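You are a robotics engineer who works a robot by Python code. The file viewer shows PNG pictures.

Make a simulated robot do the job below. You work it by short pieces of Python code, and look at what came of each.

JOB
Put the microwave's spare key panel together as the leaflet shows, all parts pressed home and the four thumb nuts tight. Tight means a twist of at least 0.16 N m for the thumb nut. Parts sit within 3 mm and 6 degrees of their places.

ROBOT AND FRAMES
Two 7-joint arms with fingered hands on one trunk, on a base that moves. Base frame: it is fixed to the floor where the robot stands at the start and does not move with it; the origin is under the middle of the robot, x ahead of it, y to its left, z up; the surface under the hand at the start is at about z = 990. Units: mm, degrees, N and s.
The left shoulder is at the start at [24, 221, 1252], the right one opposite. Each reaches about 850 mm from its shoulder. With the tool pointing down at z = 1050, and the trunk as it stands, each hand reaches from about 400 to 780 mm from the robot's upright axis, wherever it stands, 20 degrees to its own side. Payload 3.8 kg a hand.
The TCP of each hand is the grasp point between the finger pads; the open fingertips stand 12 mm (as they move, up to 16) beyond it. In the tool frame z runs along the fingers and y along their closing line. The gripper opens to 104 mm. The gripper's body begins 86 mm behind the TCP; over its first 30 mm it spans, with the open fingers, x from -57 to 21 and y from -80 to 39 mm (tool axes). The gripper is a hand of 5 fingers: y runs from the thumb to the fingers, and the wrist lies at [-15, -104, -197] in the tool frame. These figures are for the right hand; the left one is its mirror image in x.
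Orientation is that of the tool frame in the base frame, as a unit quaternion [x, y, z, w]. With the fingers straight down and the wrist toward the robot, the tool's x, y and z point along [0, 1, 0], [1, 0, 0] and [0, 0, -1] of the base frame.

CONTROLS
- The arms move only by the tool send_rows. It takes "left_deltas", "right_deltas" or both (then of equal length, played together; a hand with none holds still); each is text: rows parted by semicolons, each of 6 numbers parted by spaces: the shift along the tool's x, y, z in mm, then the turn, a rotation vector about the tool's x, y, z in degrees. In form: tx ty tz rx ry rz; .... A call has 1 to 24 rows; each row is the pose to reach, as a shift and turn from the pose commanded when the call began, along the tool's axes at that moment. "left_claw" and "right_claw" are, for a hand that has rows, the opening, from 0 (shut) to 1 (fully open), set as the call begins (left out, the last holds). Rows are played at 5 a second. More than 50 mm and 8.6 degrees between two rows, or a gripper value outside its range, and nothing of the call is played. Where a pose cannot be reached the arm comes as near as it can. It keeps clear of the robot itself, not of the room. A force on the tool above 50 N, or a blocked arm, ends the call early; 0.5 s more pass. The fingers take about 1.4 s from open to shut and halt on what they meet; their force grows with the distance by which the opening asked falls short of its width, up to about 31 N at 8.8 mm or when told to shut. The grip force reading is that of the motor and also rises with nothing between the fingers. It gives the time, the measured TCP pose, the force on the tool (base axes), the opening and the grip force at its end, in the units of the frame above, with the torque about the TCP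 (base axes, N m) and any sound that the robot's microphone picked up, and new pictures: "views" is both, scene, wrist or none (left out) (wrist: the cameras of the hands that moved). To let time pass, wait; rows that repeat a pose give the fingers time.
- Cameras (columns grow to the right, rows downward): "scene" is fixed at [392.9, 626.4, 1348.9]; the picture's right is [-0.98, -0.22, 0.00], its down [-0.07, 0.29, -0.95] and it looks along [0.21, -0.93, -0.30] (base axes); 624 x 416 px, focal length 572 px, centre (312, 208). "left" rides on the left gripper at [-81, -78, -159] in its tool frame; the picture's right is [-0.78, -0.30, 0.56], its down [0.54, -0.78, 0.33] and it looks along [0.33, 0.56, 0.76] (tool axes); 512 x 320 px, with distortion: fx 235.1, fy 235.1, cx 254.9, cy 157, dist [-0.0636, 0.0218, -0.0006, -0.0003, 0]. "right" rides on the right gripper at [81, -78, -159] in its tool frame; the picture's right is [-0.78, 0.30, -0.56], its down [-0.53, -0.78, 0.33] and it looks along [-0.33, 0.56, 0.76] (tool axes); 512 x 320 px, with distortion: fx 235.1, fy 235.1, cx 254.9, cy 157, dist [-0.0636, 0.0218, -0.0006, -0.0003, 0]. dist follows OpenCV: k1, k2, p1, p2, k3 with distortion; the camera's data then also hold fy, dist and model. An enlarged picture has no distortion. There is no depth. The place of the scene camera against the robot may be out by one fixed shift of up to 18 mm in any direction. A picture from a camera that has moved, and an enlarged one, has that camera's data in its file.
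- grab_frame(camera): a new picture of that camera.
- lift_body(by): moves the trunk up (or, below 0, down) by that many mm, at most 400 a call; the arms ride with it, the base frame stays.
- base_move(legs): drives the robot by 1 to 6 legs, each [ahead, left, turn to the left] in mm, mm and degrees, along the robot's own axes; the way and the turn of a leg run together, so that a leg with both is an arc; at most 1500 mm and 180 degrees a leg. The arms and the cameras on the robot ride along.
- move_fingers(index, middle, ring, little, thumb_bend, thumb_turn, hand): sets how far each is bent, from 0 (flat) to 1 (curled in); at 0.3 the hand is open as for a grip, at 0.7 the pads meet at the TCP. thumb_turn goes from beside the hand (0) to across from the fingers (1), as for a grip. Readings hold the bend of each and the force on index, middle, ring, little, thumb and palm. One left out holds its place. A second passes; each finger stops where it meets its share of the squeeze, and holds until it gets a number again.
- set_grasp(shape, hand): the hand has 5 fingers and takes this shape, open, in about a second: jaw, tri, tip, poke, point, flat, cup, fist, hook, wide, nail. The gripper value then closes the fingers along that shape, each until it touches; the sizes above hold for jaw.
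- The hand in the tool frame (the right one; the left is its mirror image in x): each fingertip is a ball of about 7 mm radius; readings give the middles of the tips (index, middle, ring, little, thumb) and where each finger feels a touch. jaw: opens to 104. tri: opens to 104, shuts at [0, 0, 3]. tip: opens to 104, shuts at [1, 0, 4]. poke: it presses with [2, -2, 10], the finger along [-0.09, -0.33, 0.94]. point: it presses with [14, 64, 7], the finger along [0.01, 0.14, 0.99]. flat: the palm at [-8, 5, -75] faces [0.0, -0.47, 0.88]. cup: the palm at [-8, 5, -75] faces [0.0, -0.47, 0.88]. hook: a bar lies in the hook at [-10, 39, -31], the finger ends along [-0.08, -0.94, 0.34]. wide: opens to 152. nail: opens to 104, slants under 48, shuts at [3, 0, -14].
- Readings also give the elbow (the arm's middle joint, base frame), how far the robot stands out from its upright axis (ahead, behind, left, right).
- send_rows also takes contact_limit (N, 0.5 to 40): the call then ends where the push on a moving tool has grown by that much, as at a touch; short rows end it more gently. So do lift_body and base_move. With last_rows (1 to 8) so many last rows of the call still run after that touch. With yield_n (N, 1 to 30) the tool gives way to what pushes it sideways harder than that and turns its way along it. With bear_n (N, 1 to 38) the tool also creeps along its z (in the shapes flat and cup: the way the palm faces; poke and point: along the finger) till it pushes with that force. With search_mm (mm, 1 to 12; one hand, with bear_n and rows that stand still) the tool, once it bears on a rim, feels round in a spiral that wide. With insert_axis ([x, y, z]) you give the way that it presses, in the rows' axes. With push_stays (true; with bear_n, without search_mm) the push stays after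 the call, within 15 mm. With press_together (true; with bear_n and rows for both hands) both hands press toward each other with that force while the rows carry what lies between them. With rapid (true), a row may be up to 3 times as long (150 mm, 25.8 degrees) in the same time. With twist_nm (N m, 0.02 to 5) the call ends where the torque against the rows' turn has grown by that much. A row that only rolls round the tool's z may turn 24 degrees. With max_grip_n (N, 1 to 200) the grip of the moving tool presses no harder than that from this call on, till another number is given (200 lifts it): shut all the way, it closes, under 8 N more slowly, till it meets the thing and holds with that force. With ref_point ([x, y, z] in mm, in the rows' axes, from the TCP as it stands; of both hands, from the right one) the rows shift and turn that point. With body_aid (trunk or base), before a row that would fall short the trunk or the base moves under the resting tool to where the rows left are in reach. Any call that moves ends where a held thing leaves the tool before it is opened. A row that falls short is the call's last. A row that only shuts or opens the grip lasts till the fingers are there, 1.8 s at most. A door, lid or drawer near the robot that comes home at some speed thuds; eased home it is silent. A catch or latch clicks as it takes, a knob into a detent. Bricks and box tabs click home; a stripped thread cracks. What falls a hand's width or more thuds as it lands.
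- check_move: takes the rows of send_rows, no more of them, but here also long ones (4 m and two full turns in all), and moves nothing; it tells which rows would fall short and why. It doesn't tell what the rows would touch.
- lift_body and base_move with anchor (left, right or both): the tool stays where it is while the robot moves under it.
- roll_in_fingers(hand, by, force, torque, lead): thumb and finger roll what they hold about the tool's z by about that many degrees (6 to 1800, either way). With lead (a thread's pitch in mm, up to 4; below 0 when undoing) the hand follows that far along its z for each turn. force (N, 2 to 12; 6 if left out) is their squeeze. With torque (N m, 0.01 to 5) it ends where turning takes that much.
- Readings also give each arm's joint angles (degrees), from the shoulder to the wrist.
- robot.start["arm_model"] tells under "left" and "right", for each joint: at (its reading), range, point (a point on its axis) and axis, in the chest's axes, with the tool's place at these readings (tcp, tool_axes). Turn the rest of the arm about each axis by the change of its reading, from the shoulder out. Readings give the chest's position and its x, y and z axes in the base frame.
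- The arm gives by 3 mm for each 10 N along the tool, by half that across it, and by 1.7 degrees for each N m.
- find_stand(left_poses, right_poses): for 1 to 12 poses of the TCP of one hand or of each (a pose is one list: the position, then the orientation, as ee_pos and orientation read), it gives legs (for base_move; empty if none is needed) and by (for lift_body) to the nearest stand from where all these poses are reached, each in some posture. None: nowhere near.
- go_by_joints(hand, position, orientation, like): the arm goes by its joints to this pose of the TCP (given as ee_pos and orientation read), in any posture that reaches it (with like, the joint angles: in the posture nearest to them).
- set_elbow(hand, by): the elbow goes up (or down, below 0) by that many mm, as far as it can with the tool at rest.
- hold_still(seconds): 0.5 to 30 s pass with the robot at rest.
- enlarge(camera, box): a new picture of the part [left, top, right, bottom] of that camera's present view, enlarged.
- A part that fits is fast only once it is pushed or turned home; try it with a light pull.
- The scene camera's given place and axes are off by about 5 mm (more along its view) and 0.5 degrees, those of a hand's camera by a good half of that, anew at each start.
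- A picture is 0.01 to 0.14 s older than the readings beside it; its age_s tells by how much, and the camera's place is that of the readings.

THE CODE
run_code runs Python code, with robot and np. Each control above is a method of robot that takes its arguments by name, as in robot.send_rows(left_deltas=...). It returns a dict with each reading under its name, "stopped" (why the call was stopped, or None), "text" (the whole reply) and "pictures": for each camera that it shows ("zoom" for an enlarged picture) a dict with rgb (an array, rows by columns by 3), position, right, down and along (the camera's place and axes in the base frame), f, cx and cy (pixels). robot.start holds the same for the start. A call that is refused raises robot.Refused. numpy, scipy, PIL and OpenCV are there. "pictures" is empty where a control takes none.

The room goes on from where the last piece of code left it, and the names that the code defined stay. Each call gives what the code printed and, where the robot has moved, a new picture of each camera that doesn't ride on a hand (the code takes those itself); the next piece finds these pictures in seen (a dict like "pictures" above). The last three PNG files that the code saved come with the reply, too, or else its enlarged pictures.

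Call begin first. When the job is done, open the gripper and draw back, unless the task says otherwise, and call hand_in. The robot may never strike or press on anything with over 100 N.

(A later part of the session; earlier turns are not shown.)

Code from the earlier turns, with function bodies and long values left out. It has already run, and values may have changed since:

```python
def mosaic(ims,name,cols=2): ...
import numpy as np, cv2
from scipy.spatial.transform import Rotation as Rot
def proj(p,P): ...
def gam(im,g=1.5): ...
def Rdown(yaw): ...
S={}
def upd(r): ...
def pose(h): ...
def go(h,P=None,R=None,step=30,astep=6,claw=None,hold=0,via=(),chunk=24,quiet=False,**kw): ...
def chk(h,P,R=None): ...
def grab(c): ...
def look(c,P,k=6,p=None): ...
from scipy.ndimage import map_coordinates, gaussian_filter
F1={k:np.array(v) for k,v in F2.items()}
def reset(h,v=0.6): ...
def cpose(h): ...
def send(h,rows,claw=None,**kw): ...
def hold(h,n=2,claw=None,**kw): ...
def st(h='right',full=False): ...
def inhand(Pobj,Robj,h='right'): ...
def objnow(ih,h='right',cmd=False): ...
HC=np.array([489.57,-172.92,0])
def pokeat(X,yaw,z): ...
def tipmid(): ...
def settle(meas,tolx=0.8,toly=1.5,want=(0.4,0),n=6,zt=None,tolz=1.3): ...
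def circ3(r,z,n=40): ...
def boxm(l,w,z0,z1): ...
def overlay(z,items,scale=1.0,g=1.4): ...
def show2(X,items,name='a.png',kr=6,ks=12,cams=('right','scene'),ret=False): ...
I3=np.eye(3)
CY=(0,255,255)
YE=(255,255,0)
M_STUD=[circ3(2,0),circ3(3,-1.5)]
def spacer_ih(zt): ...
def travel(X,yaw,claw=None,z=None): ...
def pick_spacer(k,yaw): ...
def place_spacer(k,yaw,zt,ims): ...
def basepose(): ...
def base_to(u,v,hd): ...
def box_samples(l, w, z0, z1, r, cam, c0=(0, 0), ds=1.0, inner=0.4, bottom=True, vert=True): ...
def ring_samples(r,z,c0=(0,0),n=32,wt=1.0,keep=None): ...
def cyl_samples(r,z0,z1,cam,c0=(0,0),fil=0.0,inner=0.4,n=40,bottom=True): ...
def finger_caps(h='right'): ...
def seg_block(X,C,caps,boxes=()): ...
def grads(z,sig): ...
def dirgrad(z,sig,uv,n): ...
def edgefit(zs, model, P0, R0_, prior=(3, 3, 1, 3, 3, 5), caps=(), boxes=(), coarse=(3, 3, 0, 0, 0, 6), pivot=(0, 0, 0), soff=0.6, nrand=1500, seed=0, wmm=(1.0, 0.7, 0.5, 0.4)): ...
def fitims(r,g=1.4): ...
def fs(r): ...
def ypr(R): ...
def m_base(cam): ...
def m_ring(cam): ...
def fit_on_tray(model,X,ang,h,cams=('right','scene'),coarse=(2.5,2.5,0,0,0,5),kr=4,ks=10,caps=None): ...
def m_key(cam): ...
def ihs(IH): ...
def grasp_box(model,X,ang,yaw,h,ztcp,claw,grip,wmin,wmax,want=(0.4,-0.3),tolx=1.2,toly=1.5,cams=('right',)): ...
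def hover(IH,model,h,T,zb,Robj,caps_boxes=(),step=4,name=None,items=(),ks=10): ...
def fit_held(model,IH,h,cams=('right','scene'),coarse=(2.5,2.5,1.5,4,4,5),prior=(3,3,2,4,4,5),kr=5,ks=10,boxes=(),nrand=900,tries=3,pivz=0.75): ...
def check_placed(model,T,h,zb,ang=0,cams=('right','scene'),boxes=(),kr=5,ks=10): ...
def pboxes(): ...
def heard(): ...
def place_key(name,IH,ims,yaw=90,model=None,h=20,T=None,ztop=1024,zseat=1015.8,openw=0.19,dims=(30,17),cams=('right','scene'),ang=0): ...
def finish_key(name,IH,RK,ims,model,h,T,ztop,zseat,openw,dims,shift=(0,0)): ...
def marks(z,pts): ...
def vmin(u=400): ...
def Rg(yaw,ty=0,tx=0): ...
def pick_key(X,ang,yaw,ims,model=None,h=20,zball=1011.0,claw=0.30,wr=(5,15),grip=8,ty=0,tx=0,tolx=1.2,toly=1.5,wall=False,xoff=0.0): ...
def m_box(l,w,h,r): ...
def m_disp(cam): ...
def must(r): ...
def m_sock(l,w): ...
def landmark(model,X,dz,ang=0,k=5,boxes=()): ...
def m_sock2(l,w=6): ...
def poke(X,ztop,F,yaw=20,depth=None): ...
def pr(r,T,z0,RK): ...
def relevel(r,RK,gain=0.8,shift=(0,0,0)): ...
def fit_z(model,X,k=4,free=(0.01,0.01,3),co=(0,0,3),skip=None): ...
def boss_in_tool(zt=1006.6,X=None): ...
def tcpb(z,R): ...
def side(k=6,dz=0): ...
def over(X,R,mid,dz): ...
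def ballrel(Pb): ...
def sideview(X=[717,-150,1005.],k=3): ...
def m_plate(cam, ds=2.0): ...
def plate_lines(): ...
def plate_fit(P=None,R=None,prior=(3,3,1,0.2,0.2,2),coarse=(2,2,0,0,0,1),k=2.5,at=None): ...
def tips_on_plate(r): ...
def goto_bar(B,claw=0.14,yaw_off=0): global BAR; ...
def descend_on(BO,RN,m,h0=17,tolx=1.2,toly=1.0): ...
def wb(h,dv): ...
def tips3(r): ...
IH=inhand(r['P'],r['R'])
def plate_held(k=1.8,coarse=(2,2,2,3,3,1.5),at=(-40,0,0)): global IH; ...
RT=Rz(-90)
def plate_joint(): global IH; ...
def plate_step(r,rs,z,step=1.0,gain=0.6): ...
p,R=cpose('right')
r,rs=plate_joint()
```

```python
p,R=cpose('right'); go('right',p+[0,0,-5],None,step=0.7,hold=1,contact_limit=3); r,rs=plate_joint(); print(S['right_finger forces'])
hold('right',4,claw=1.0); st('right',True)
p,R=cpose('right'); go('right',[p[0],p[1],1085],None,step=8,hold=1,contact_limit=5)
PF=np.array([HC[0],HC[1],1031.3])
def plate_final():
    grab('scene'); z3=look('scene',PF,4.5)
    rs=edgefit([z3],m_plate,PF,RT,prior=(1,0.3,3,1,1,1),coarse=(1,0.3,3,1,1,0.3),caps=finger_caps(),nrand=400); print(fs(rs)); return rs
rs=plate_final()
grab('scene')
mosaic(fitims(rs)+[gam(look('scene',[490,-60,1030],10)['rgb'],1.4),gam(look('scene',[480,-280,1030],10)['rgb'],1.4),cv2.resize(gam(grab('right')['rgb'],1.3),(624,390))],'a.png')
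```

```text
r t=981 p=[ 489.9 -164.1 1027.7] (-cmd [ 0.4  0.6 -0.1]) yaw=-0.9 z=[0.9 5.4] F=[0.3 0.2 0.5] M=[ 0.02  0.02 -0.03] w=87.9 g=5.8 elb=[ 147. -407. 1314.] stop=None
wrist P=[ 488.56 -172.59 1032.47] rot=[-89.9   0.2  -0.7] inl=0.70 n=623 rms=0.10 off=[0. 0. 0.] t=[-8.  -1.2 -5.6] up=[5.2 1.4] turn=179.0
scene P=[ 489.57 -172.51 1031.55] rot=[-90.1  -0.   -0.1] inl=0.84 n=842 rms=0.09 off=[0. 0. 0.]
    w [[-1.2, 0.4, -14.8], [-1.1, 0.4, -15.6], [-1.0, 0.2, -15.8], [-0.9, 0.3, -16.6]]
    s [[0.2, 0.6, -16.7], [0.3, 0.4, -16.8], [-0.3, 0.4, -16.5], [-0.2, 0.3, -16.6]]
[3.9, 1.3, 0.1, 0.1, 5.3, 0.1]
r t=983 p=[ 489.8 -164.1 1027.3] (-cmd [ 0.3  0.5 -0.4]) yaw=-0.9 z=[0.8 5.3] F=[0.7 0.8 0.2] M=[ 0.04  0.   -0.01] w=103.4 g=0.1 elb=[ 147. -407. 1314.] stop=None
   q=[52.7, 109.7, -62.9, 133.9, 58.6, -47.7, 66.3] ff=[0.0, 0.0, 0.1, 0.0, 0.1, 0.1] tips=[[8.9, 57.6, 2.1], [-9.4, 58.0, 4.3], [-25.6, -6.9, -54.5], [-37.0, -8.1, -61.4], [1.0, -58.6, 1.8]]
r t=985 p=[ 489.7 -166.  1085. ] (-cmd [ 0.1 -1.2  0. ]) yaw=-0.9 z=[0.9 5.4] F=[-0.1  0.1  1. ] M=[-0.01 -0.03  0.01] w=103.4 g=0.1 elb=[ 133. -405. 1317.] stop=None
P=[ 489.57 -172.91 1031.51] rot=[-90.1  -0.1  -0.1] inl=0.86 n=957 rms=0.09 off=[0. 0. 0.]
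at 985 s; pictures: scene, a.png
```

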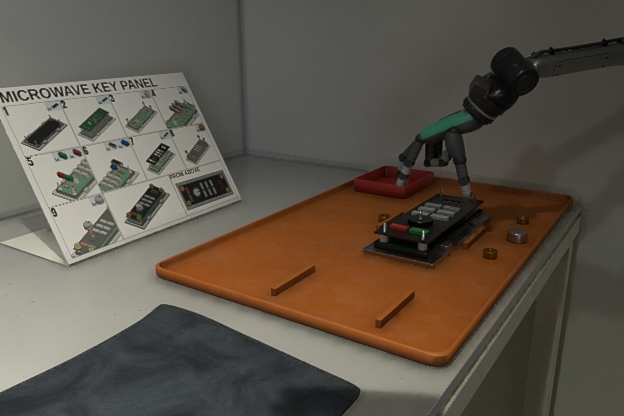

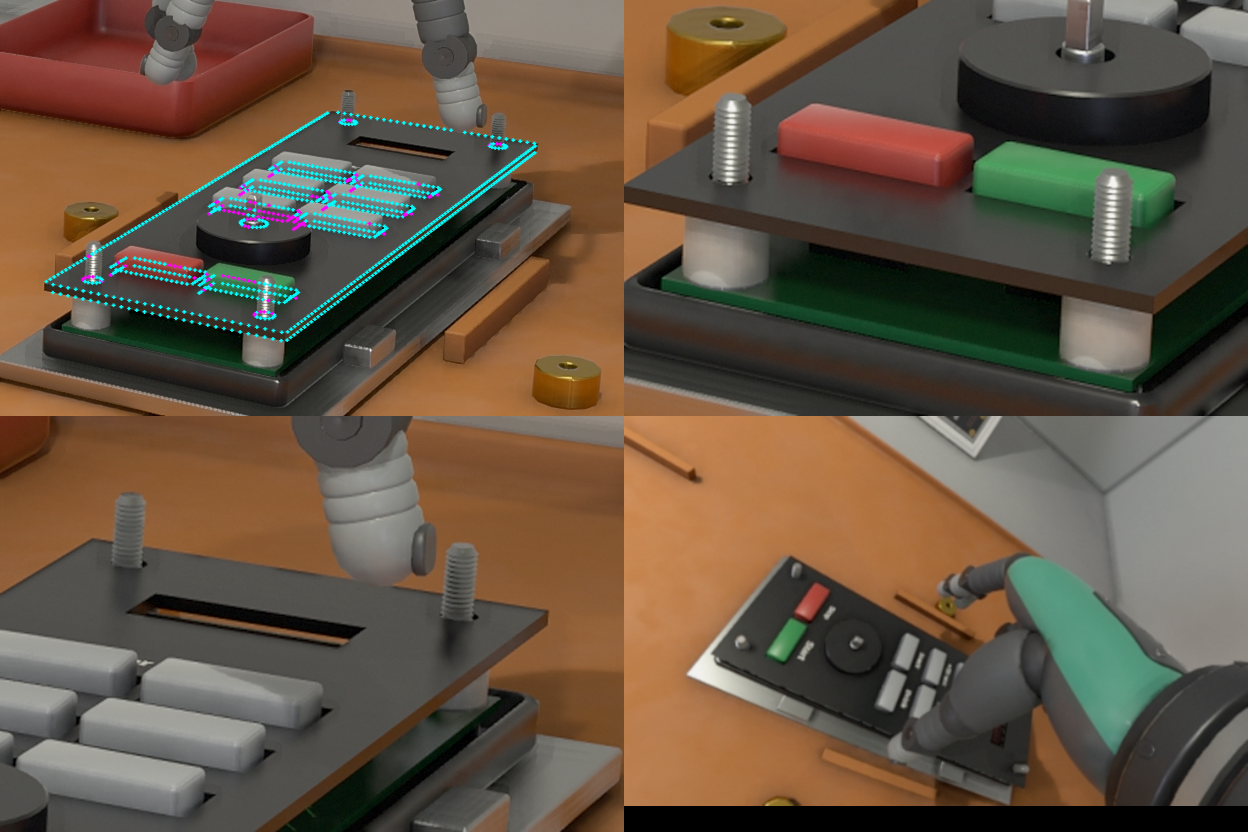

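```python
upd(robot.set_grasp(shape='tip',hand='right')); reset('right'); hold('right',2,claw=0.35)
go('right',[470,-100,1100],Rdown(20),step=20,hold=1,quiet=True)
grab('scene')
z=look('scene',F1['st1']+[0,0,-7],20); im=z['rgb']
zz=np.arange(1032,1044,0.02); prof=[]
g=im.mean(2)
for dx in np.linspace(-2,2,9):
    uv=proj(z,np.c_[np.full_like(zz,F1['st1'][0]+dx*0.92),np.full_like(zz,F1['st1'][1]+dx*0.38),zz]); prof.append(map_coordinates(g,[uv[:,1],uv[:,0]],order=1))
pf=np.mean(prof,0); pf=pf-gaussian_filter(pf,60)
ps_=np.arange(0.6,2.5,0.01); amp=[abs((pf*np.hanning(len(pf))*np.exp(2j*np.pi*zz/p_)).sum()) for p_ in ps_]; print('pitch',ps_[np.argmax(amp)])
ims=[gam(im,1.3),gam(look('scene',[372.5,-126,1001],16)['rgb'],1.3)]
r_=robot.enlarge(camera='scene',box=[150,120,240,190]); ims.append(cv2.resize(gam(r_['pictures']['zoom']['rgb'],1.3),(624,416)))
r_=robot.enlarge(camera='scene',box=[40,185,180,275]); ims.append(cv2.resize(gam(r_['pictures']['zoom']['rgb'],1.3),(624,416)))
mosaic(ims,'a.png')
```

```text
pitch 1.0000000000000004
at 990 s; pictures: scene, a.png
```

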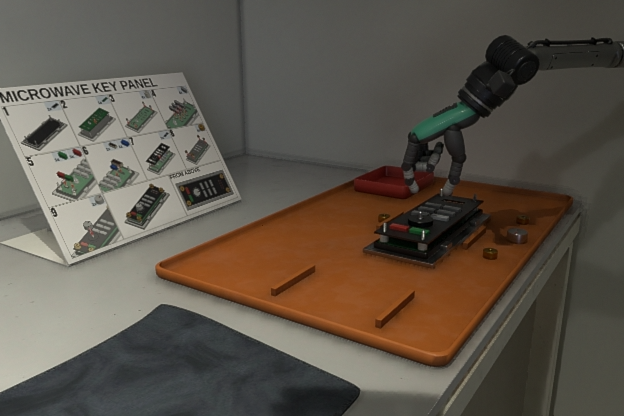

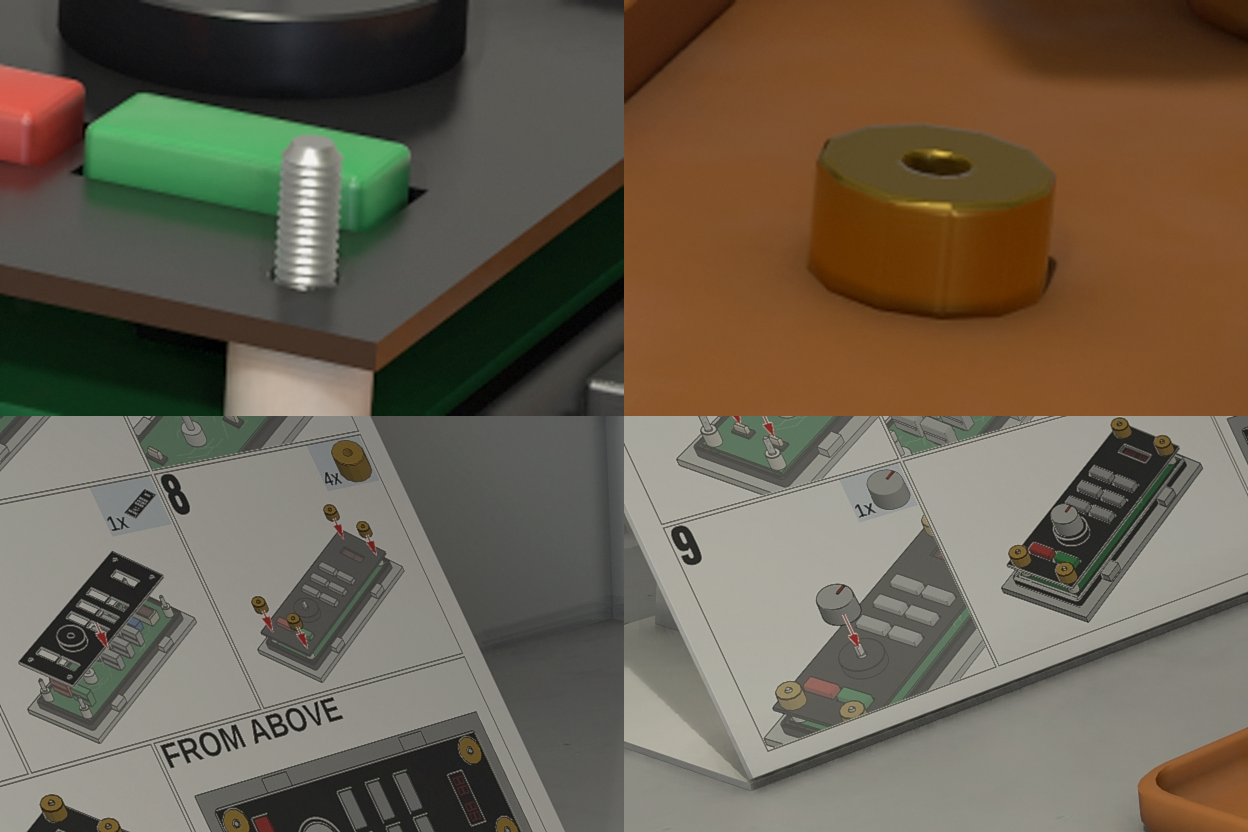

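```python
def m_nut(cam): return np.vstack([cyl_samples(10.9,-12,0,cam,fil=0.5,inner=0.5,n=60),ring_samples(3.2,0,n=24)])
M_NUT=[circ3(3.2,0),circ3(10.9,-0.5),circ3(10.9,-12)]
def nut_fit(X,R=I3,prior=(3,3,0.5,0.1,0.1,0.01),coarse=(3,3,0,0,0,0),cam='right',k=5):
    grab(cam); z=look(cam,np.array(X)+[0,0,-4],k if cam=='right' else 14)
    return edgefit([z],m_nut,np.array(X,float),R,prior=prior,coarse=coarse,caps=finger_caps(),nrand=400,pivot=(0,0,-3))
def balls(X):
    p1,R1=pose('right'); tips=np.array(S['right_fingertips']); a=p1+R1@tips[0]-X; b=p1+R1@tips[4]-X; return a,b
def nut_approach(X,yaw,claw=0.31):
    R=Rdown(yaw); X=np.array([X[0],X[1],1006.4])
    travel(X,yaw,claw=claw)
    m=np.array([0.4,-0.4,3.3])
    must(go('right',over(X,R,m,22),R,step=20,hold=1,quiet=True))
    r=nut_fit(X,coarse=(5,5,0,0,0,0)); X=r['P'].copy(); X[2]=1006.4; print(fs(r))
    must(go('right',over(X,R,m,5),R,step=4,hold=1,contact_limit=4,quiet=True))
    for i in range(4):
        r=nut_fit(X); a,b=balls(r['P']); e=(a+b)/2; et=R.T@e; print('  off',et.round(1),'inl %.2f'%r['inl'])
        if abs(et[0])<0.8 and abs(et[1])<1.5: break
        p,R_=cpose('right'); d=np.array([-0.45*e[0],-0.45*e[1],0]); send('right',[(p+d+[0,0,1.5],R_),(p+d,R_),(p+d,R_)],contact_limit=5)
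    S['right_touch']=[None]*5
    p,R_=cpose('right'); go('right',p+[0,0,-12],None,step=0.9,contact_limit=2.5)
    r=nut_fit(X); a,b=balls(r['P']); print(fs(r),'idx',(R.T@a).round(1),'th',(R.T@b).round(1),S['right_touch'])
    return r
for X,yw in [((372.5,-126,1007),45),((456.6,-52.2,1050),45),((593.7,-193,1007),90),((522.5,-52,1050),-45),((522.5,-52,1050),110)]: print(X,yw,chk('right',X,Rdown(yw))[:150])
r=nut_approach((372.5,-126),45)
mosaic(fitims(r)+[sideview(r['P'],10)],'a.png')
```

```text
(372.5, -126, 1007) 45 right hand would fall short: row 1 (row 1: joint 4 at its end (1 is at the shoulder); short by 59.0 mm and 10.0 degrees; the last pose is in reach wit
(456.6, -52.2, 1050) 45 every row is in reach
right fingertips at the last pose, as now bent (base frame): [[433.0, -199.0, 1045.0], [409.0, -219.0, 1096.0], [413.0, -235.0, 
(593.7, -193, 1007) 90 every row is in reach
right fingertips at the last pose, as now bent (base frame): [[497.0, -365.0, 1003.0], [495.0, -396.0, 1054.0], [509.0, -405.0, 
(522.5, -52, 1050) -45 every row is in reach
right fingertips at the last pose, as now bent (base frame): [[482.0, -256.0, 1046.0], [461.0, -232.0, 1097.0], [445.0, -236.0, 
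(522.5, -52, 1050) 110 every row is in reach
right fingertips at the last pose, as now bent (base frame): [[471.0, -206.0, 1046.0], [480.0, -236.0, 1097.0], [496.0, -239.0, 
r t=991 p=[ 414.1 -116.2 1095. ] (-cmd [0. 0. 0.]) yaw=35.1 z=[-0.1  0. ] F=[-0.3 -0.1  0. ] M=[-0.03  0.01  0.04] w=30.4 g=0.0 elb=[  94. -405. 1335.] stop=None
   | right hand out of reach, approached as far as the arm can: row 3 (row 3: joint 4 at its end (1 is at the shoulder); short by 17.0 mm and 4.0 degrees)
Traceback (most recent call last):
  File "code145", line 24, in <module>
    r=nut_approach((372.5,-126),45)
  File "code145", line 10, in nut_approach
    travel(X,yaw,claw=claw)
    ~~~~~~^^^^^^^^^^^^^^^^^
  File "code45", line 7, in travel
    if r['stopped'] or 'out of reach' in r['text']: st('right'); raise RuntimeError('travel')
                                                                 ^^^^^^^^^^^^^^^^^^^^^^^^^^^^
RuntimeError: travel
at 991 s; pictures: scene
```

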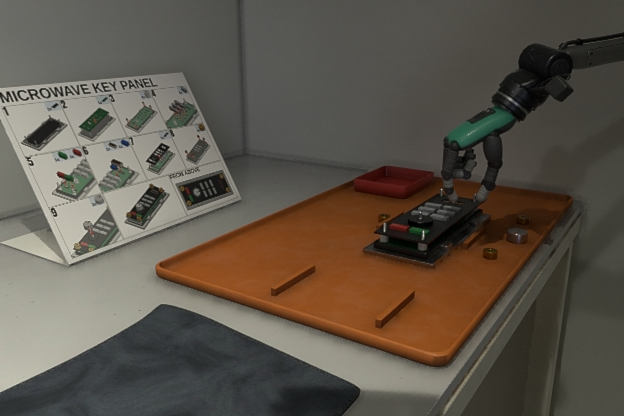

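```python
go('right',[520,-20,1130],Rdown(40),step=25,hold=1)
base_to(-55,78,0); st('right',True)
for X,yw in [((372.5,-126,1007),45),((456.6,-52.2,1050),45),((593.7,-193,1007),90),((593.7,-193,1007),70),((522.5,-52,1050),-45),((376,-326,1007),0),((456.7,-293.7,1045),-45),((549,-366,1007),30),((522.6,-293.7,1045),45)]: print(X,yw,chk('right',X,Rdown(yw))[:130].split('\n')[0])
```

```text
r t=993 p=[ 518.8  -19.3 1129. ] (-cmd [-0.6  0.3 -0.5]) yaw=40.1 z=[ 0.  -0.4] F=[-0.8 -0.2 -0.3] M=[-0.01 -0.03  0.  ] w=30.5 g=0.1 elb=[ 271. -356. 1231.] stop=None
base [-52.02  77.41   0.1 ] None [507.0, 367.0, 559.0, 574.0]
r t=995 p=[ 403.6 -189.1 1128.6] (-cmd [0. 0. 0.]) yaw=20.4 z=[ 0.1 -0.2] F=[-0.4  0.  -0.6] M=[-0.03  0.01  0.04] w=30.5 g=0.1 elb=[  54. -422. 1233.] stop=None
r t=995 p=[ 403.6 -189.1 1128.6] (-cmd [0. 0. 0.]) yaw=20.4 z=[ 0.1 -0.2] F=[-0.4  0.  -0.6] M=[-0.03  0.01  0.04] w=30.5 g=0.1 elb=[  54. -422. 1233.] stop=None
   q=[62.2, 76.6, -45.2, 120.2, 78.6, -71.8, 21.0] ff=[0.0, 0.0, 0.0, 0.1, 0.0, 0.0] tips=[[0.3, 22.7, 5.0], [-9.0, -4.0, -46.7], [-25.6, -6.8, -55.1], [-36.1, -7.7, -61.8], [-0.4, -23.8, 3.3]]
(372.5, -126, 1007) 45 every row is in reach
(456.6, -52.2, 1050) 45 every row is in reach
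(593.7, -193, 1007) 90 right hand would fall short: row 3 (row 3: the arm is stretched; short by 28.0 mm and 8.0 degrees; the last pose is in reach with 
(593.7, -193, 1007) 70 every row is in reach
(522.5, -52, 1050) -45 every row is in reach
(376, -326, 1007) 0 every row is in reach
(456.7, -293.7, 1045) -45 every row is in reach
(549, -366, 1007) 30 every row is in reach
(522.6, -293.7, 1045) 45 every row is in reach
at 995 s; pictures: scene
```

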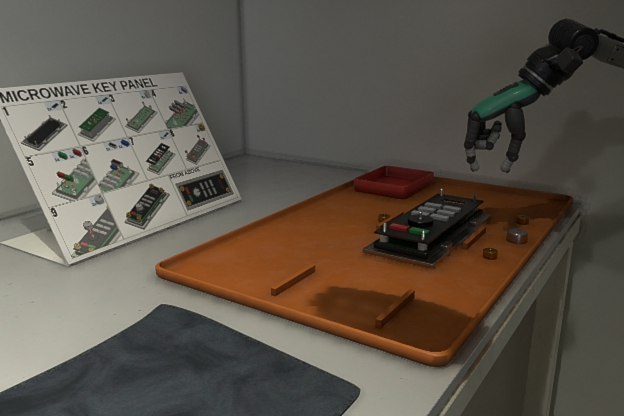

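```python
r=nut_approach((372.5,-126),45)
mosaic(fitims(r)+[sideview(r['P'],10)],'a.png')
```

```text
P=[ 372.54 -127.22 1006.82] rot=[0. 0. 0.] inl=0.83 n=113 rms=0.13 off=[0. 0. 0.]
  off [-1.7 -0.3 -4.1] inl 0.69
  off [-1.6  0.6 -4.4] inl 0.71
  off [-1.4  0.5 -3.4] inl 0.74
  off [ 2.2 -1.3 -3.4] inl 0.62
r t=1005 p=[ 373.  -125.4 1006.6] (-cmd [0.6 0.5 0. ]) yaw=44.9 z=[ 0.1 -0.1] F=[-0.5  0.5 -0.8] M=[ 0.02  0.01 -0.01] w=34.2 g=0.0 elb=[  53. -418. 1198.] stop=stopped in row 11 (right hand): the force on the tool changed by as much as was asked; the commanded pose now lies on the row's line, as far along as the tool got
   | stopped in row 11 (right hand): the force on the tool changed by as much as was asked; the commanded pose now lies on the row's line, as far along as the tool got
P=[ 373.12 -125.68 1006.98] rot=[-0.  0. -0.] inl=0.62 n=134 rms=0.14 off=[0. 0. 0.] idx [-0.7 23.1  4.3] th [ -0.1 -23.7   3.7] [None, None, None, None, None]
at 1005 s; pictures: scene, a.png
```

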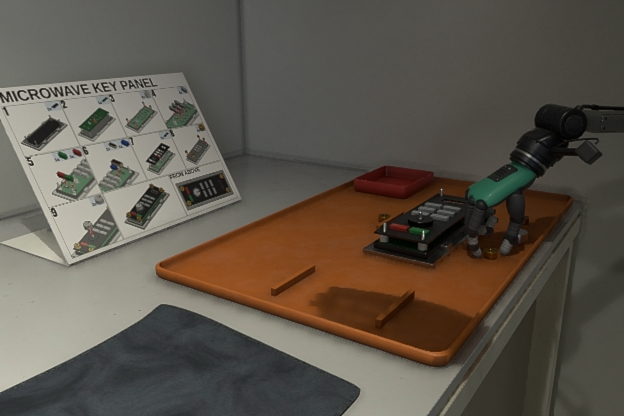

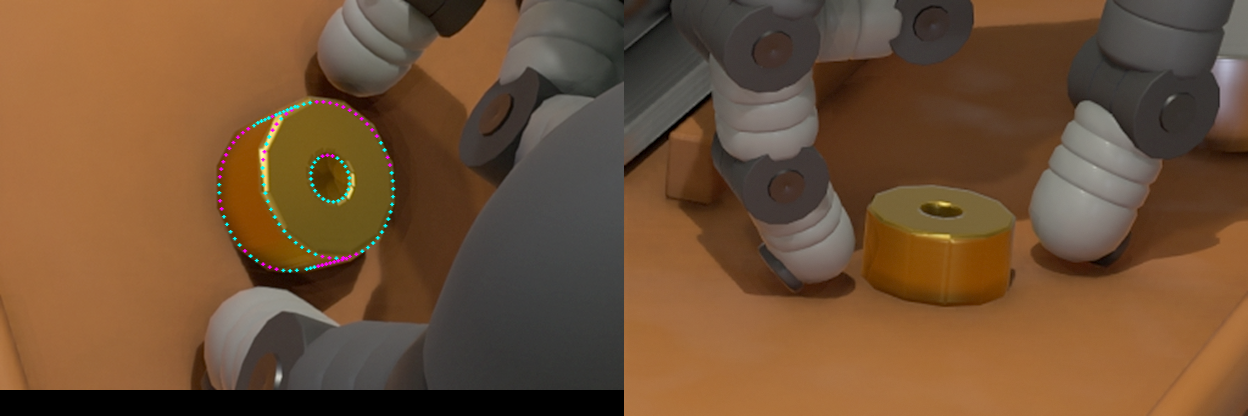

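```python
def m_nut(cam): return np.vstack([cyl_samples(11.15,-12,0,cam,fil=0.5,inner=0.5,n=60),ring_samples(3.1,0,n=24)])
M_NUT=[circ3(3.1,0),circ3(11.15,-0.5),circ3(11.15,-12)]
def nut_held(cams=('right','scene'),coarse=(2,2,1.5,5,5,0)):
    global IH
    P,R=objnow(IH); zs=[]
    for c in cams: grab(c); zs.append(look(c,P+[0,0,-5],5 if c=='right' else 14))
    caps=finger_caps()
    r=edgefit(zs[:1],m_nut,P,R,prior=(3,3,1.5,4,4,0.01),coarse=coarse,caps=caps,nrand=900,pivot=(0,0,-3))
    if len(zs)>1:
        rs=edgefit(zs[1:],m_nut,r['P'],r['R'],prior=(2,1.5,2,2,2,0.01),coarse=(2.5,0,2.5,0,0,0),caps=caps,pivot=(0,0,-3),nrand=300)
        r=edgefit(zs,m_nut,r['P'],r['R'],prior=(2,2,2,3,3,0.01),coarse=None,caps=caps,pivot=(0,0,-3),x0=np.r_[np.zeros(6),rs['P']-r['P']],soff=0.8)
    IH=inhand(r['P'],r['R']); print(fs(r),ihs(IH),'w',S['right_gripper_width'],S['right_finger forces']); return r
hold('right',6,claw=0.0,max_grip_n=6); st('right',True); print(S['right_touch'])
r=nut_fit(r['P']); IH=inhand(r['P'],I3); print(ihs(IH))
p,R=cpose('right'); must(go('right',p+[0,0,12],None,step=4,hold=1)); r=nut_held()
ims=fitims(r)
upd(robot.hold_still(seconds=3)); r=nut_held()
mosaic(ims+fitims(r),'a.png')
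```

```text
r t=1008 p=[ 373.2 -125.4 1006.7] (-cmd [0.6 0.5 0. ]) yaw=45.0 z=[ 0.1 -0.1] F=[ 0.4 -0.5 -0.6] M=[0.03 0.01 0.03] w=22.0 g=6.1 elb=[  53. -418. 1198.] stop=None
   q=[48.1, 73.9, -51.7, 122.3, 78.3, -55.0, -0.9] ff=[4.8, 0.0, 0.0, 0.0, 4.7, 0.0] tips=[[-0.3, 18.6, 3.6], [-8.4, -2.4, -57.3], [-25.2, -6.0, -65.1], [-37.3, -6.4, -70.3], [-0.9, -14.8, 2.4]]
[[-0.1, 12.5, 3.0], None, None, None, [0.6, -10.3, 3.0]]
t=[-0.4  1.2 -0.4] up=[-0.2 -0. ] turn=135.0
r t=1008 p=[ 373.5 -126.7 1020.1] (-cmd [ 0.8 -0.7  0.9]) yaw=44.9 z=[ 0.2 -0.2] F=[ 0.9 -0.4  0.2] M=[ 0.   -0.01  0.02] w=22.0 g=6.0 elb=[  53. -416. 1202.] stop=None
P=[ 373.3  -124.95 1019.36] rot=[-0.1  1.1 -2.2] inl=0.91 n=202 rms=0.11 off=[-0.45  0.25 -0.85] t=[1.3 1.1 0.7] up=[0.5 2.3] turn=135.1 w 22.0 [4.7, 0.0, 0.0, 0.1, 4.7, 0.0]
P=[ 373.08 -124.97 1019.3 ] rot=[-0.   1.  -2.2] inl=0.91 n=201 rms=0.11 off=[-0.01  0.2  -0.37] t=[1.3 1.  0.4] up=[0.7 2.2] turn=135.1 w 22.0 [4.6, 0.2, 0.0, 0.0, 4.7, 0.1]
at 1012 s; pictures: scene, a.png
```

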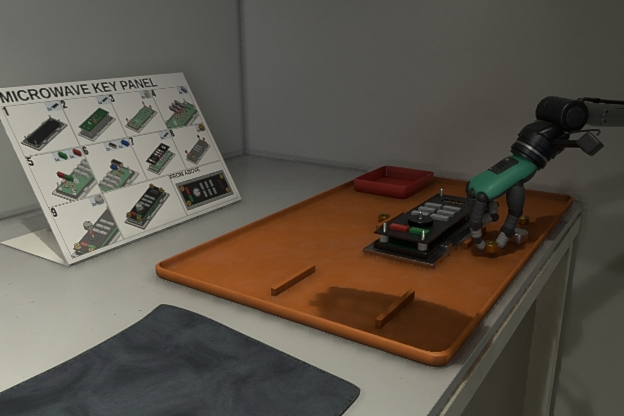

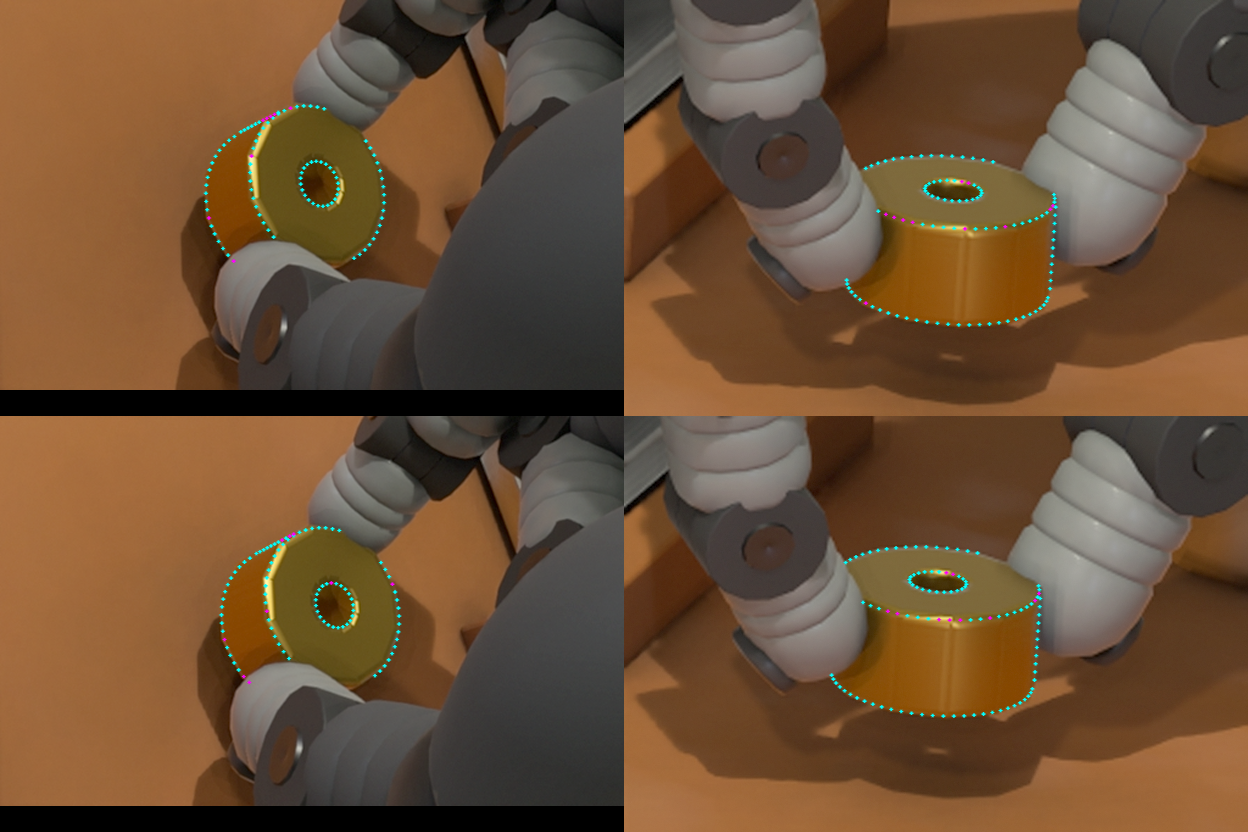

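```python
def level_R(IH,yaw):
    # tool orientation near Rdown(yaw) that makes the held thing's z vertical
    R=Rdown(yaw); up_=R@IH[1][:,2]; ax=np.cross(up_,[0,0,1]); return Rot.from_rotvec(ax/np.linalg.norm(ax)*np.arcsin(np.linalg.norm(ax))).as_matrix()@R
def nut_to(T,yaw,dz,R=None):
    R=level_R(IH,yaw) if R is None else R
    return np.array(T)+[0,0,12+dz]-R@IH[0],R
def nut_hover(k,yaw):
    T=F1[k]; P,R=nut_to(T,yaw,12); travel(P,yaw)
    must(go('right',P,R,step=15,hold=1,quiet=True)); r=nut_held()
    P,R=nut_to(T,yaw,2.5); must(go('right',P,R,step=3,hold=1,contact_limit=3,quiet=True)); r=nut_held()
    Pb=r['P']+r['R']@[0,0,-12]; print('bottom - tip',(Pb-T).round(1),' scene',(Pb+r['x'][6:9]-T).round(1))
    return r
r=nut_hover('st1',45); T=F1['st1']
ims=fitims(r)+show2(T,[(M_NUT,r['P'],r['R'],CY),(M_STUD,T,I3,YE)],ks=14,kr=4,ret=True)[0]; mosaic(ims,'a.png')
```

```text
P=[ 456.93  -55.82 1069.28] rot=[-0.  -1.2  1.3] inl=0.88 n=185 rms=0.12 off=[-0.2   0.45 -0.94] t=[-1.9 -0.8  0.2] up=[0.4 0.5] turn=135.0 w 19.4 [4.7, 0.2, 0.0, 0.1, 4.6, 0.0]
P=[ 456.18  -49.11 1060.69] rot=[-0.  -0.3  0.2] inl=0.90 n=205 rms=0.11 off=[-0.83  0.15 -0.9 ] t=[ 0.2  0.7 -0.3] up=[0.5 0.5] turn=135.0 w 20.0 [4.7, 0.0, 0.1, 0.0, 4.7, 0.0]
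bottom - tip [-0.3  3.1  3.5]  scene [-1.2  3.2  2.6]
at 1016 s; pictures: scene, a.png
```

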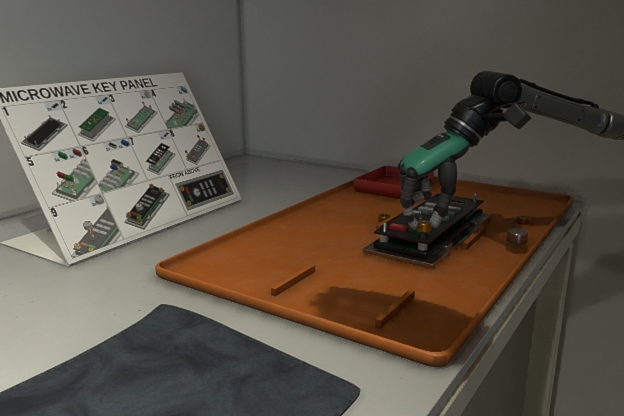

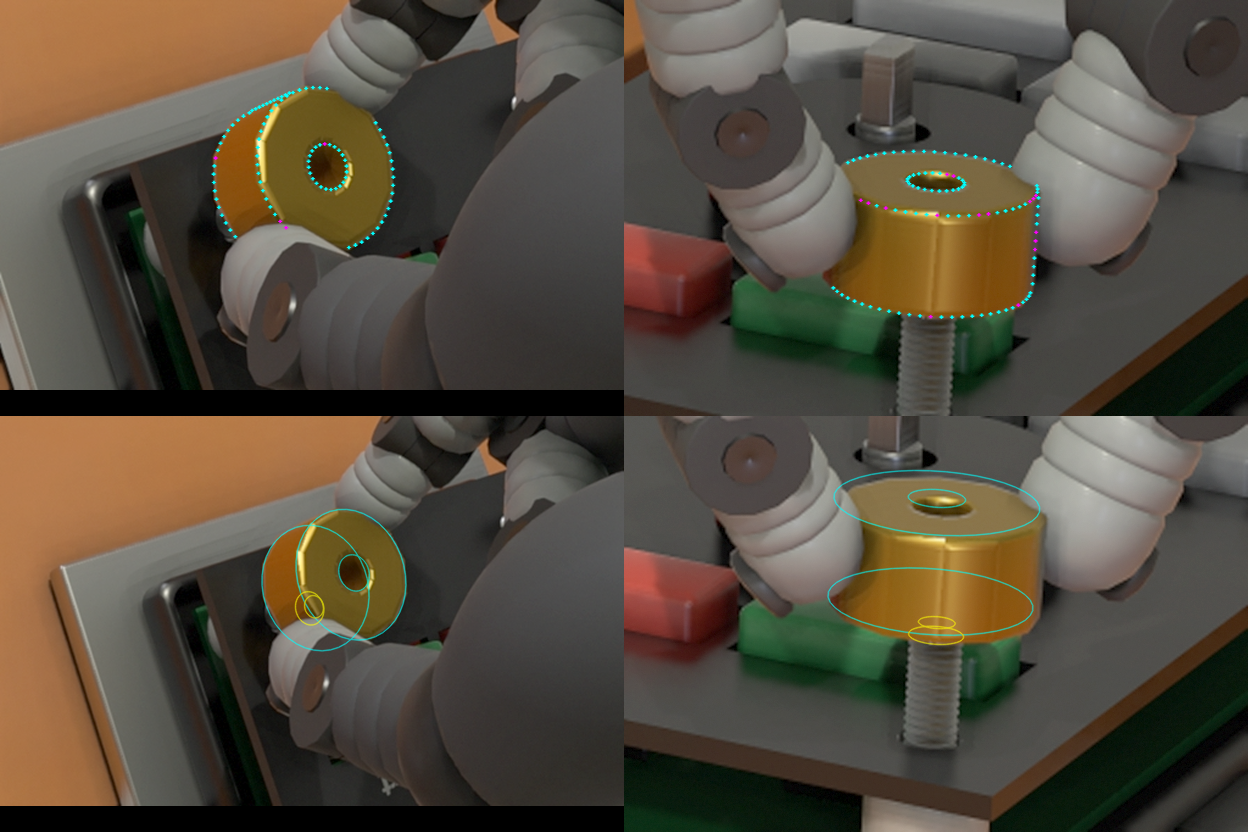

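```python
def nut_align(T,yaw,dz=2.0,n=5,tol=0.8):
    for i in range(n):
        r=nut_held(); Pb=r['P']+r['R']@[0,0,-12]+0.5*r['x'][6:9]; e=Pb-T; print('   bottom - tip',e.round(1))
        if np.hypot(e[0],e[1])<tol or i==n-1: break
        P,R=nut_to(T,yaw,dz,R=cpose('right')[1]); p,_=cpose('right'); P=(P+(p-[e[0],e[1],e[2]-dz]))/2
        send('right',[((p+P)/2+[0,0,1],R),(P,R),(P,R)],contact_limit=3)
    return r,e
r,e=nut_align(T,45)
p,R=cpose('right'); go('right',p+[0,0,-8],None,step=0.6,contact_limit=2.0)
r=nut_held(); Pb=r['P']+r['R']@[0,0,-12]; print((Pb-T).round(1),(Pb+r['x'][6:9]-T).round(1))
mosaic(fitims(r),'a.png')
```

```text
P=[ 456.17  -49.11 1060.73] rot=[-0.  -0.2  0.1] inl=0.92 n=205 rms=0.11 off=[-0.84  0.16 -0.93] t=[ 0.2  0.7 -0.3] up=[0.5 0.6] turn=135.0 w 20.0 [4.7, 0.0, 0.1, 0.0, 4.7, 0.0]
   bottom - tip [-0.8  3.2  3.1]
P=[ 456.07  -54.43 1059.55] rot=[-0.1 -0.5  0.4] inl=0.90 n=201 rms=0.12 off=[ 0.03  0.6  -1.01] t=[-0.7 -1.9  0.4] up=[0.5 0.3] turn=135.0 w 20.0 [4.7, 0.1, 0.1, 0.0, 4.8, 0.0]
   bottom - tip [-0.4 -1.9  1.8]
P=[ 454.49  -51.44 1058.29] rot=[-0.  -0.3 -0. ] inl=0.85 n=220 rms=0.11 off=[1.58 0.7  0.39] t=[ 2.4 -2.4  0.8] up=[0.6 0.7] turn=135.0 w 20.0 [4.8, 0.0, 0.0, 0.1, 4.7, 0.0]
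   bottom - tip [-1.3  1.1  1.3]
P=[ 457.58  -52.36 1059.37] rot=[-0.  -0.4  0.3] inl=0.90 n=207 rms=0.12 off=[ 0.96  0.63 -0.1 ] t=[ 0.8 -1.5  0.6] up=[0.5 0.3] turn=135.0 w 20.0 [4.7, 0.1, 0.0, 0.1, 4.6, 0.0]
   bottom - tip [1.6 0.2 2.1]
P=[ 456.5   -53.35 1059.5 ] rot=[-0.1 -0.5  0.3] inl=0.92 n=192 rms=0.12 off=[ 0.39  0.58 -0.58] t=[-0.6 -0.7  0.2] up=[0.5 0.2] turn=135.0 w 20.0 [4.7, 0.1, 0.1, 0.0, 4.7, 0.2]
   bottom - tip [ 0.2 -0.8  2. ]
r t=1023 p=[ 458.3  -52.9 1052.1] (-cmd [ 0.5 -0.8  0.2]) yaw=45.0 z=[0.3 1. ] F=[0.1 0.4 0.2] M=[-0.04  0.04  0.  ] w=19.3 g=6.0 elb=[ 154. -350. 1167.] stop=None
P=[ 456.29  -52.58 1051.29] rot=[0.  1.7 2.5] inl=0.87 n=207 rms=0.13 off=[ 0.89  0.74 -0.48] t=[ 1.7 -1.2  0.8] up=[-2.5  0.3] turn=135.0 w 19.3 [4.9, 0.0, 0.1, 0.0, 5.6, 0.0]
[-0.6  0.1 -5.9] [ 0.2  0.9 -6.4]
at 1023 s; pictures: scene, a.png
```

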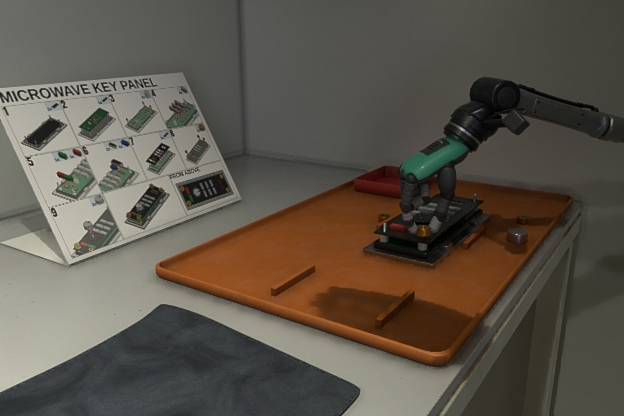

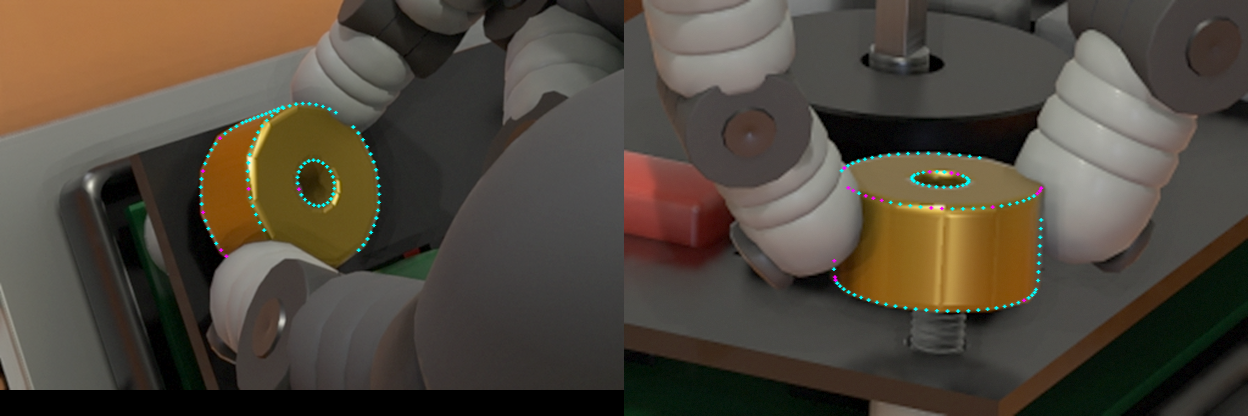

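```python
S['right_touch']=[None]*5
p,R=cpose('right'); go('right',p+[0,0,-8],None,step=0.6,contact_limit=2.0); print(heard(),S['right_touch'])
r=nut_held(); Pb=r['P']+r['R']@[0,0,-12]; print((Pb-T).round(1),(Pb+r['x'][6:9]-T).round(1))
mosaic(fitims(r),'a.png')
```

```text
r t=1026 p=[ 456.3  -51.5 1047.7] (-cmd [-1.5  0.6  0. ]) yaw=45.0 z=[0.3 0.9] F=[-0.5  0.4  1.4] M=[0.   0.02 0.02] w=19.4 g=6.2 elb=[ 151. -355. 1162.] stop=stopped in row 12 (right hand): the force on the tool changed by as much as was asked; the commanded pose now lies on the row's line, as far along as the tool got
   | stopped in row 12 (right hand): the force on the tool changed by as much as was asked; the commanded pose now lies on the row's line, as far along as the tool got
[] [[0.2, 11.4, 3.0], None, None, None, [-0.1, -9.7, 2.9]]
P=[ 455.43  -51.6  1047.5 ] rot=[-0.   0.  -0.9] inl=0.90 n=198 rms=0.12 off=[ 0.64  0.6  -0.33] t=[ 0.6 -0.6  0.2] up=[1.  1.5] turn=135.1 w 19.4 [5.2, 0.1, 0.0, 0.0, 5.6, 0.1]
[-1.2  0.4 -9.7] [ -0.5   1.  -10. ]
at 1026 s; pictures: scene, a.png
```

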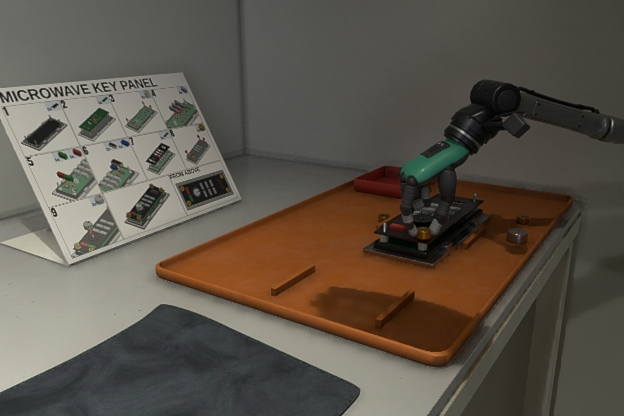

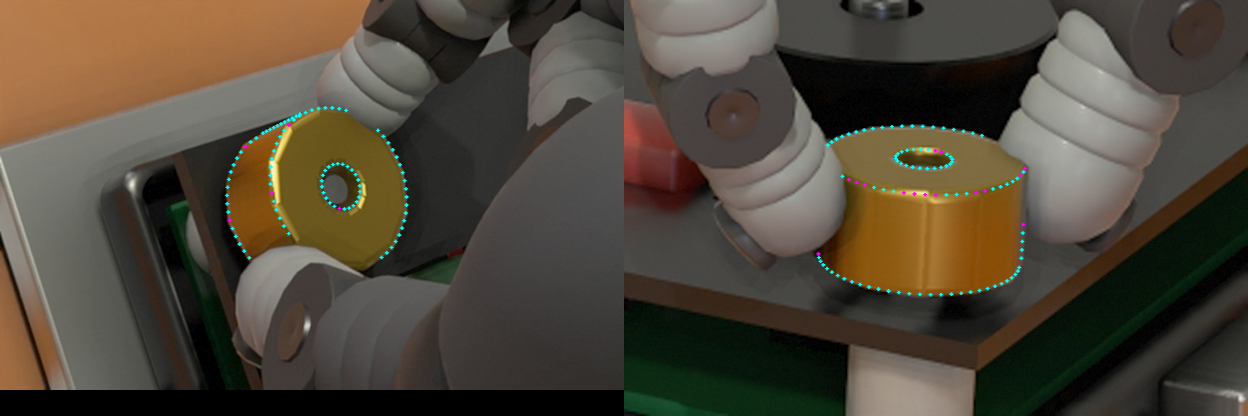

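```python
def extra(): return [l for l in S['text'].split('\n') if 'joints allow' not in l and not any(l.startswith(k) for k in ('time_s','left_','right_','trunk travel','robot x','stands out','chest '))]
def roll(by,force=6,torque=None,lead=1.0):
    a=dict(hand='right',by=by,force=force)
    if torque: a['torque']=torque
    if lead: a['lead']=lead
    t0=S['time_s']; r=upd(robot.roll_in_fingers(**a)); reset('right'); st('right',True); print('   dt',S['time_s']-t0,{k:v for k,v in r.items() if 'roll' in k}); return r
def nut_z(T,z0,k=16):
    grab('scene'); z=look('scene',[T[0],T[1],z0-6],k)
    r=edgefit([z],m_nut,np.array([T[0],T[1],z0]),I3,prior=(0.7,0.2,3,1,1,0.01),coarse=(1,0,3,0,0,0),caps=finger_caps(),nrand=300,pivot=(0,0,-6)); print('nut',fs(r)); return r
r0=nut_z(T,1047.3); ims=fitims(r0)
r_=roll(360,6,0.1,1.0)
r1=nut_z(T,1046.5); ims+=fitims(r1)
r2=nut_fit([T[0],T[1],r1['P'][2]]); print(fs(r2)); a,b=balls(r2['P']); R=pose('right')[1]; print((R.T@a).round(1),(R.T@b).round(1))
mosaic(ims+fitims(r2),'a.png')
```

```text
nut P=[ 456.6   -52.09 1046.73] rot=[ 0.  -0.7 -0.6] inl=0.84 n=96 rms=0.12 off=[0. 0. 0.]
r t=1046 p=[ 458.   -52.3 1046.8] (-cmd [0. 0. 0.]) yaw=45.0 z=[0.  0.6] F=[ 0.5 -0.4  0.3] M=[-0.   -0.02 -0.01] w=24.1 g=0.1 elb=[ 155. -349. 1165.] stop=None
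   q=[61.1, 49.6, -54.0, 104.7, 72.5, -67.8, 1.7] ff=[0.1, 0.1, 0.0, 0.0, 0.0, 0.1] tips=[[8.0, 20.0, 3.9], [-8.5, -2.9, -51.6], [-25.1, -4.8, -60.1], [-37.0, -7.5, -66.6], [-7.3, -19.2, 3.0]]
   | fingers rolled: 360.0 | strokes: 10
   dt 20.5 {'fingers rolled': 360.0}
nut P=[ 456.54  -52.06 1045.32] rot=[ 0.  -0.3 -0.9] inl=0.86 n=118 rms=0.12 off=[0. 0. 0.]
P=[ 456.04  -52.4  1046.09] rot=[0. 0. 0.] inl=0.87 n=127 rms=0.15 off=[0. 0. 0.]
[ 6.7 21.4  3.2] [ -8.6 -17.8   2.3]
at 1046 s; pictures: scene, a.png
```

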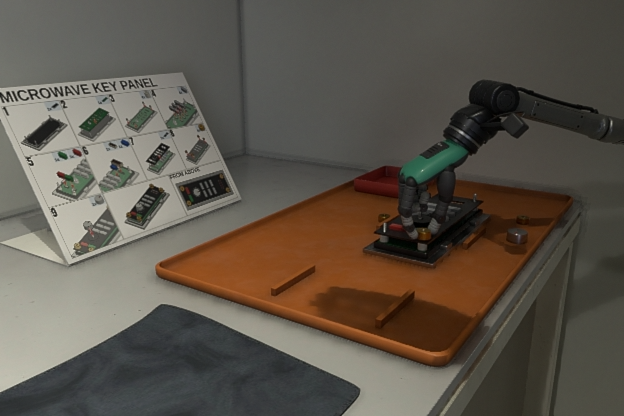

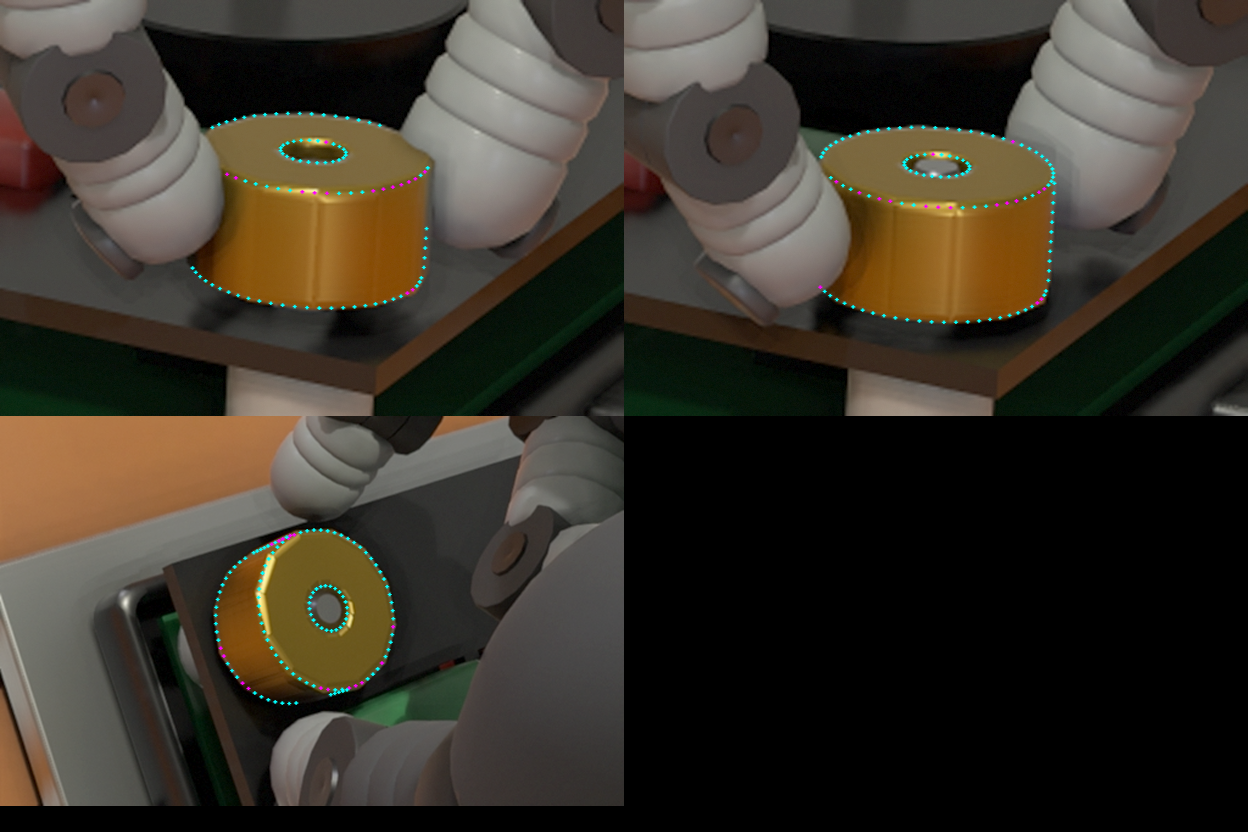

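```python
def nut_centre(T,yaw,ztop,depth=2.8,n=4,tol=0.9):
    R=Rdown(yaw); want=np.array([0.3,0.3])   # nut axis in the tool frame
    P=np.array([T[0],T[1],ztop+3.3-depth])-R@np.array([*want,0])
    go('right',P,R,step=2,astep=4,hold=1,contact_limit=4,quiet=True)
    for i in range(n):
        r=nut_fit([T[0],T[1],ztop],prior=(3,3,1.0,0.1,0.1,0.01)); t=inhand(r['P'],I3)[0]; p1=pose('right')[0]
        print('   nut in tool',t.round(1),'tcp z - top',round(p1[2]-ztop,1))
        e=t[:2]-want
        if (np.hypot(*e)<tol and abs(p1[2]-P[2])<1.0) or i==n-1: break
        pc,Rc=cpose('right'); d=Rc@np.array([e[0],e[1],0])*0.4; d[2]=0; q=np.array([pc[0],pc[1],P[2]])+d
        send('right',[(q+[0,0,1.5],Rc),(q,Rc),(q,Rc)],contact_limit=5)
    return r
hold('right',3,claw=0.30)
r=nut_centre(T,38,1045.3)
r_=roll(900,6,0.1,1.2)
r1=nut_z(T,1043.5); ims=fitims(r1)
r2=nut_fit([T[0],T[1],r1['P'][2]]); print(fs(r2)); a,b=balls(r2['P']); R=pose('right')[1]; print((R.T@a).round(1),(R.T@b).round(1))
mosaic(ims+fitims(r2),'a.png')
```

```text
nut in tool [ 1.   1.3 -1.7] tcp z - top -0.1
   nut in tool [-0.4  0.9 -1.9] tcp z - top 0.3
   nut in tool [-0.2  0.6 -1.5] tcp z - top 0.6
r t=1096 p=[ 455.6  -53.1 1042.8] (-cmd [0. 0. 0.]) yaw=37.8 z=[0.1 0.4] F=[ 0.3 -0.2 -0.6] M=[ 0.    0.02 -0.04] w=24.9 g=0.0 elb=[ 151. -352. 1166.] stop=None
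   q=[60.4, 50.1, -54.6, 107.5, 66.2, -68.1, 11.8] ff=[0.0, 0.0, 0.0, 0.0, 0.0, 0.0] tips=[[6.8, 19.0, 3.9], [-8.1, -2.8, -52.0], [-23.1, -7.8, -59.0], [-37.7, -7.0, -65.3], [-7.6, -17.8, 2.6]]
   | fingers rolled: 902.0 | strokes: 22
   dt 46.200000000000045 {'fingers rolled': 902.0}
nut P=[ 456.41  -52.07 1042.81] rot=[ 0.  -0.2 -0.9] inl=0.82 n=110 rms=0.11 off=[0. 0. 0.]
P=[ 455.76  -51.46 1043.46] rot=[0. 0. 0.] inl=0.80 n=134 rms=0.14 off=[0. 0. 0.]
[ 5.6 17.8  4.5] [ -8.8 -19.    3.2]
at 1096 s; pictures: scene, a.png
```

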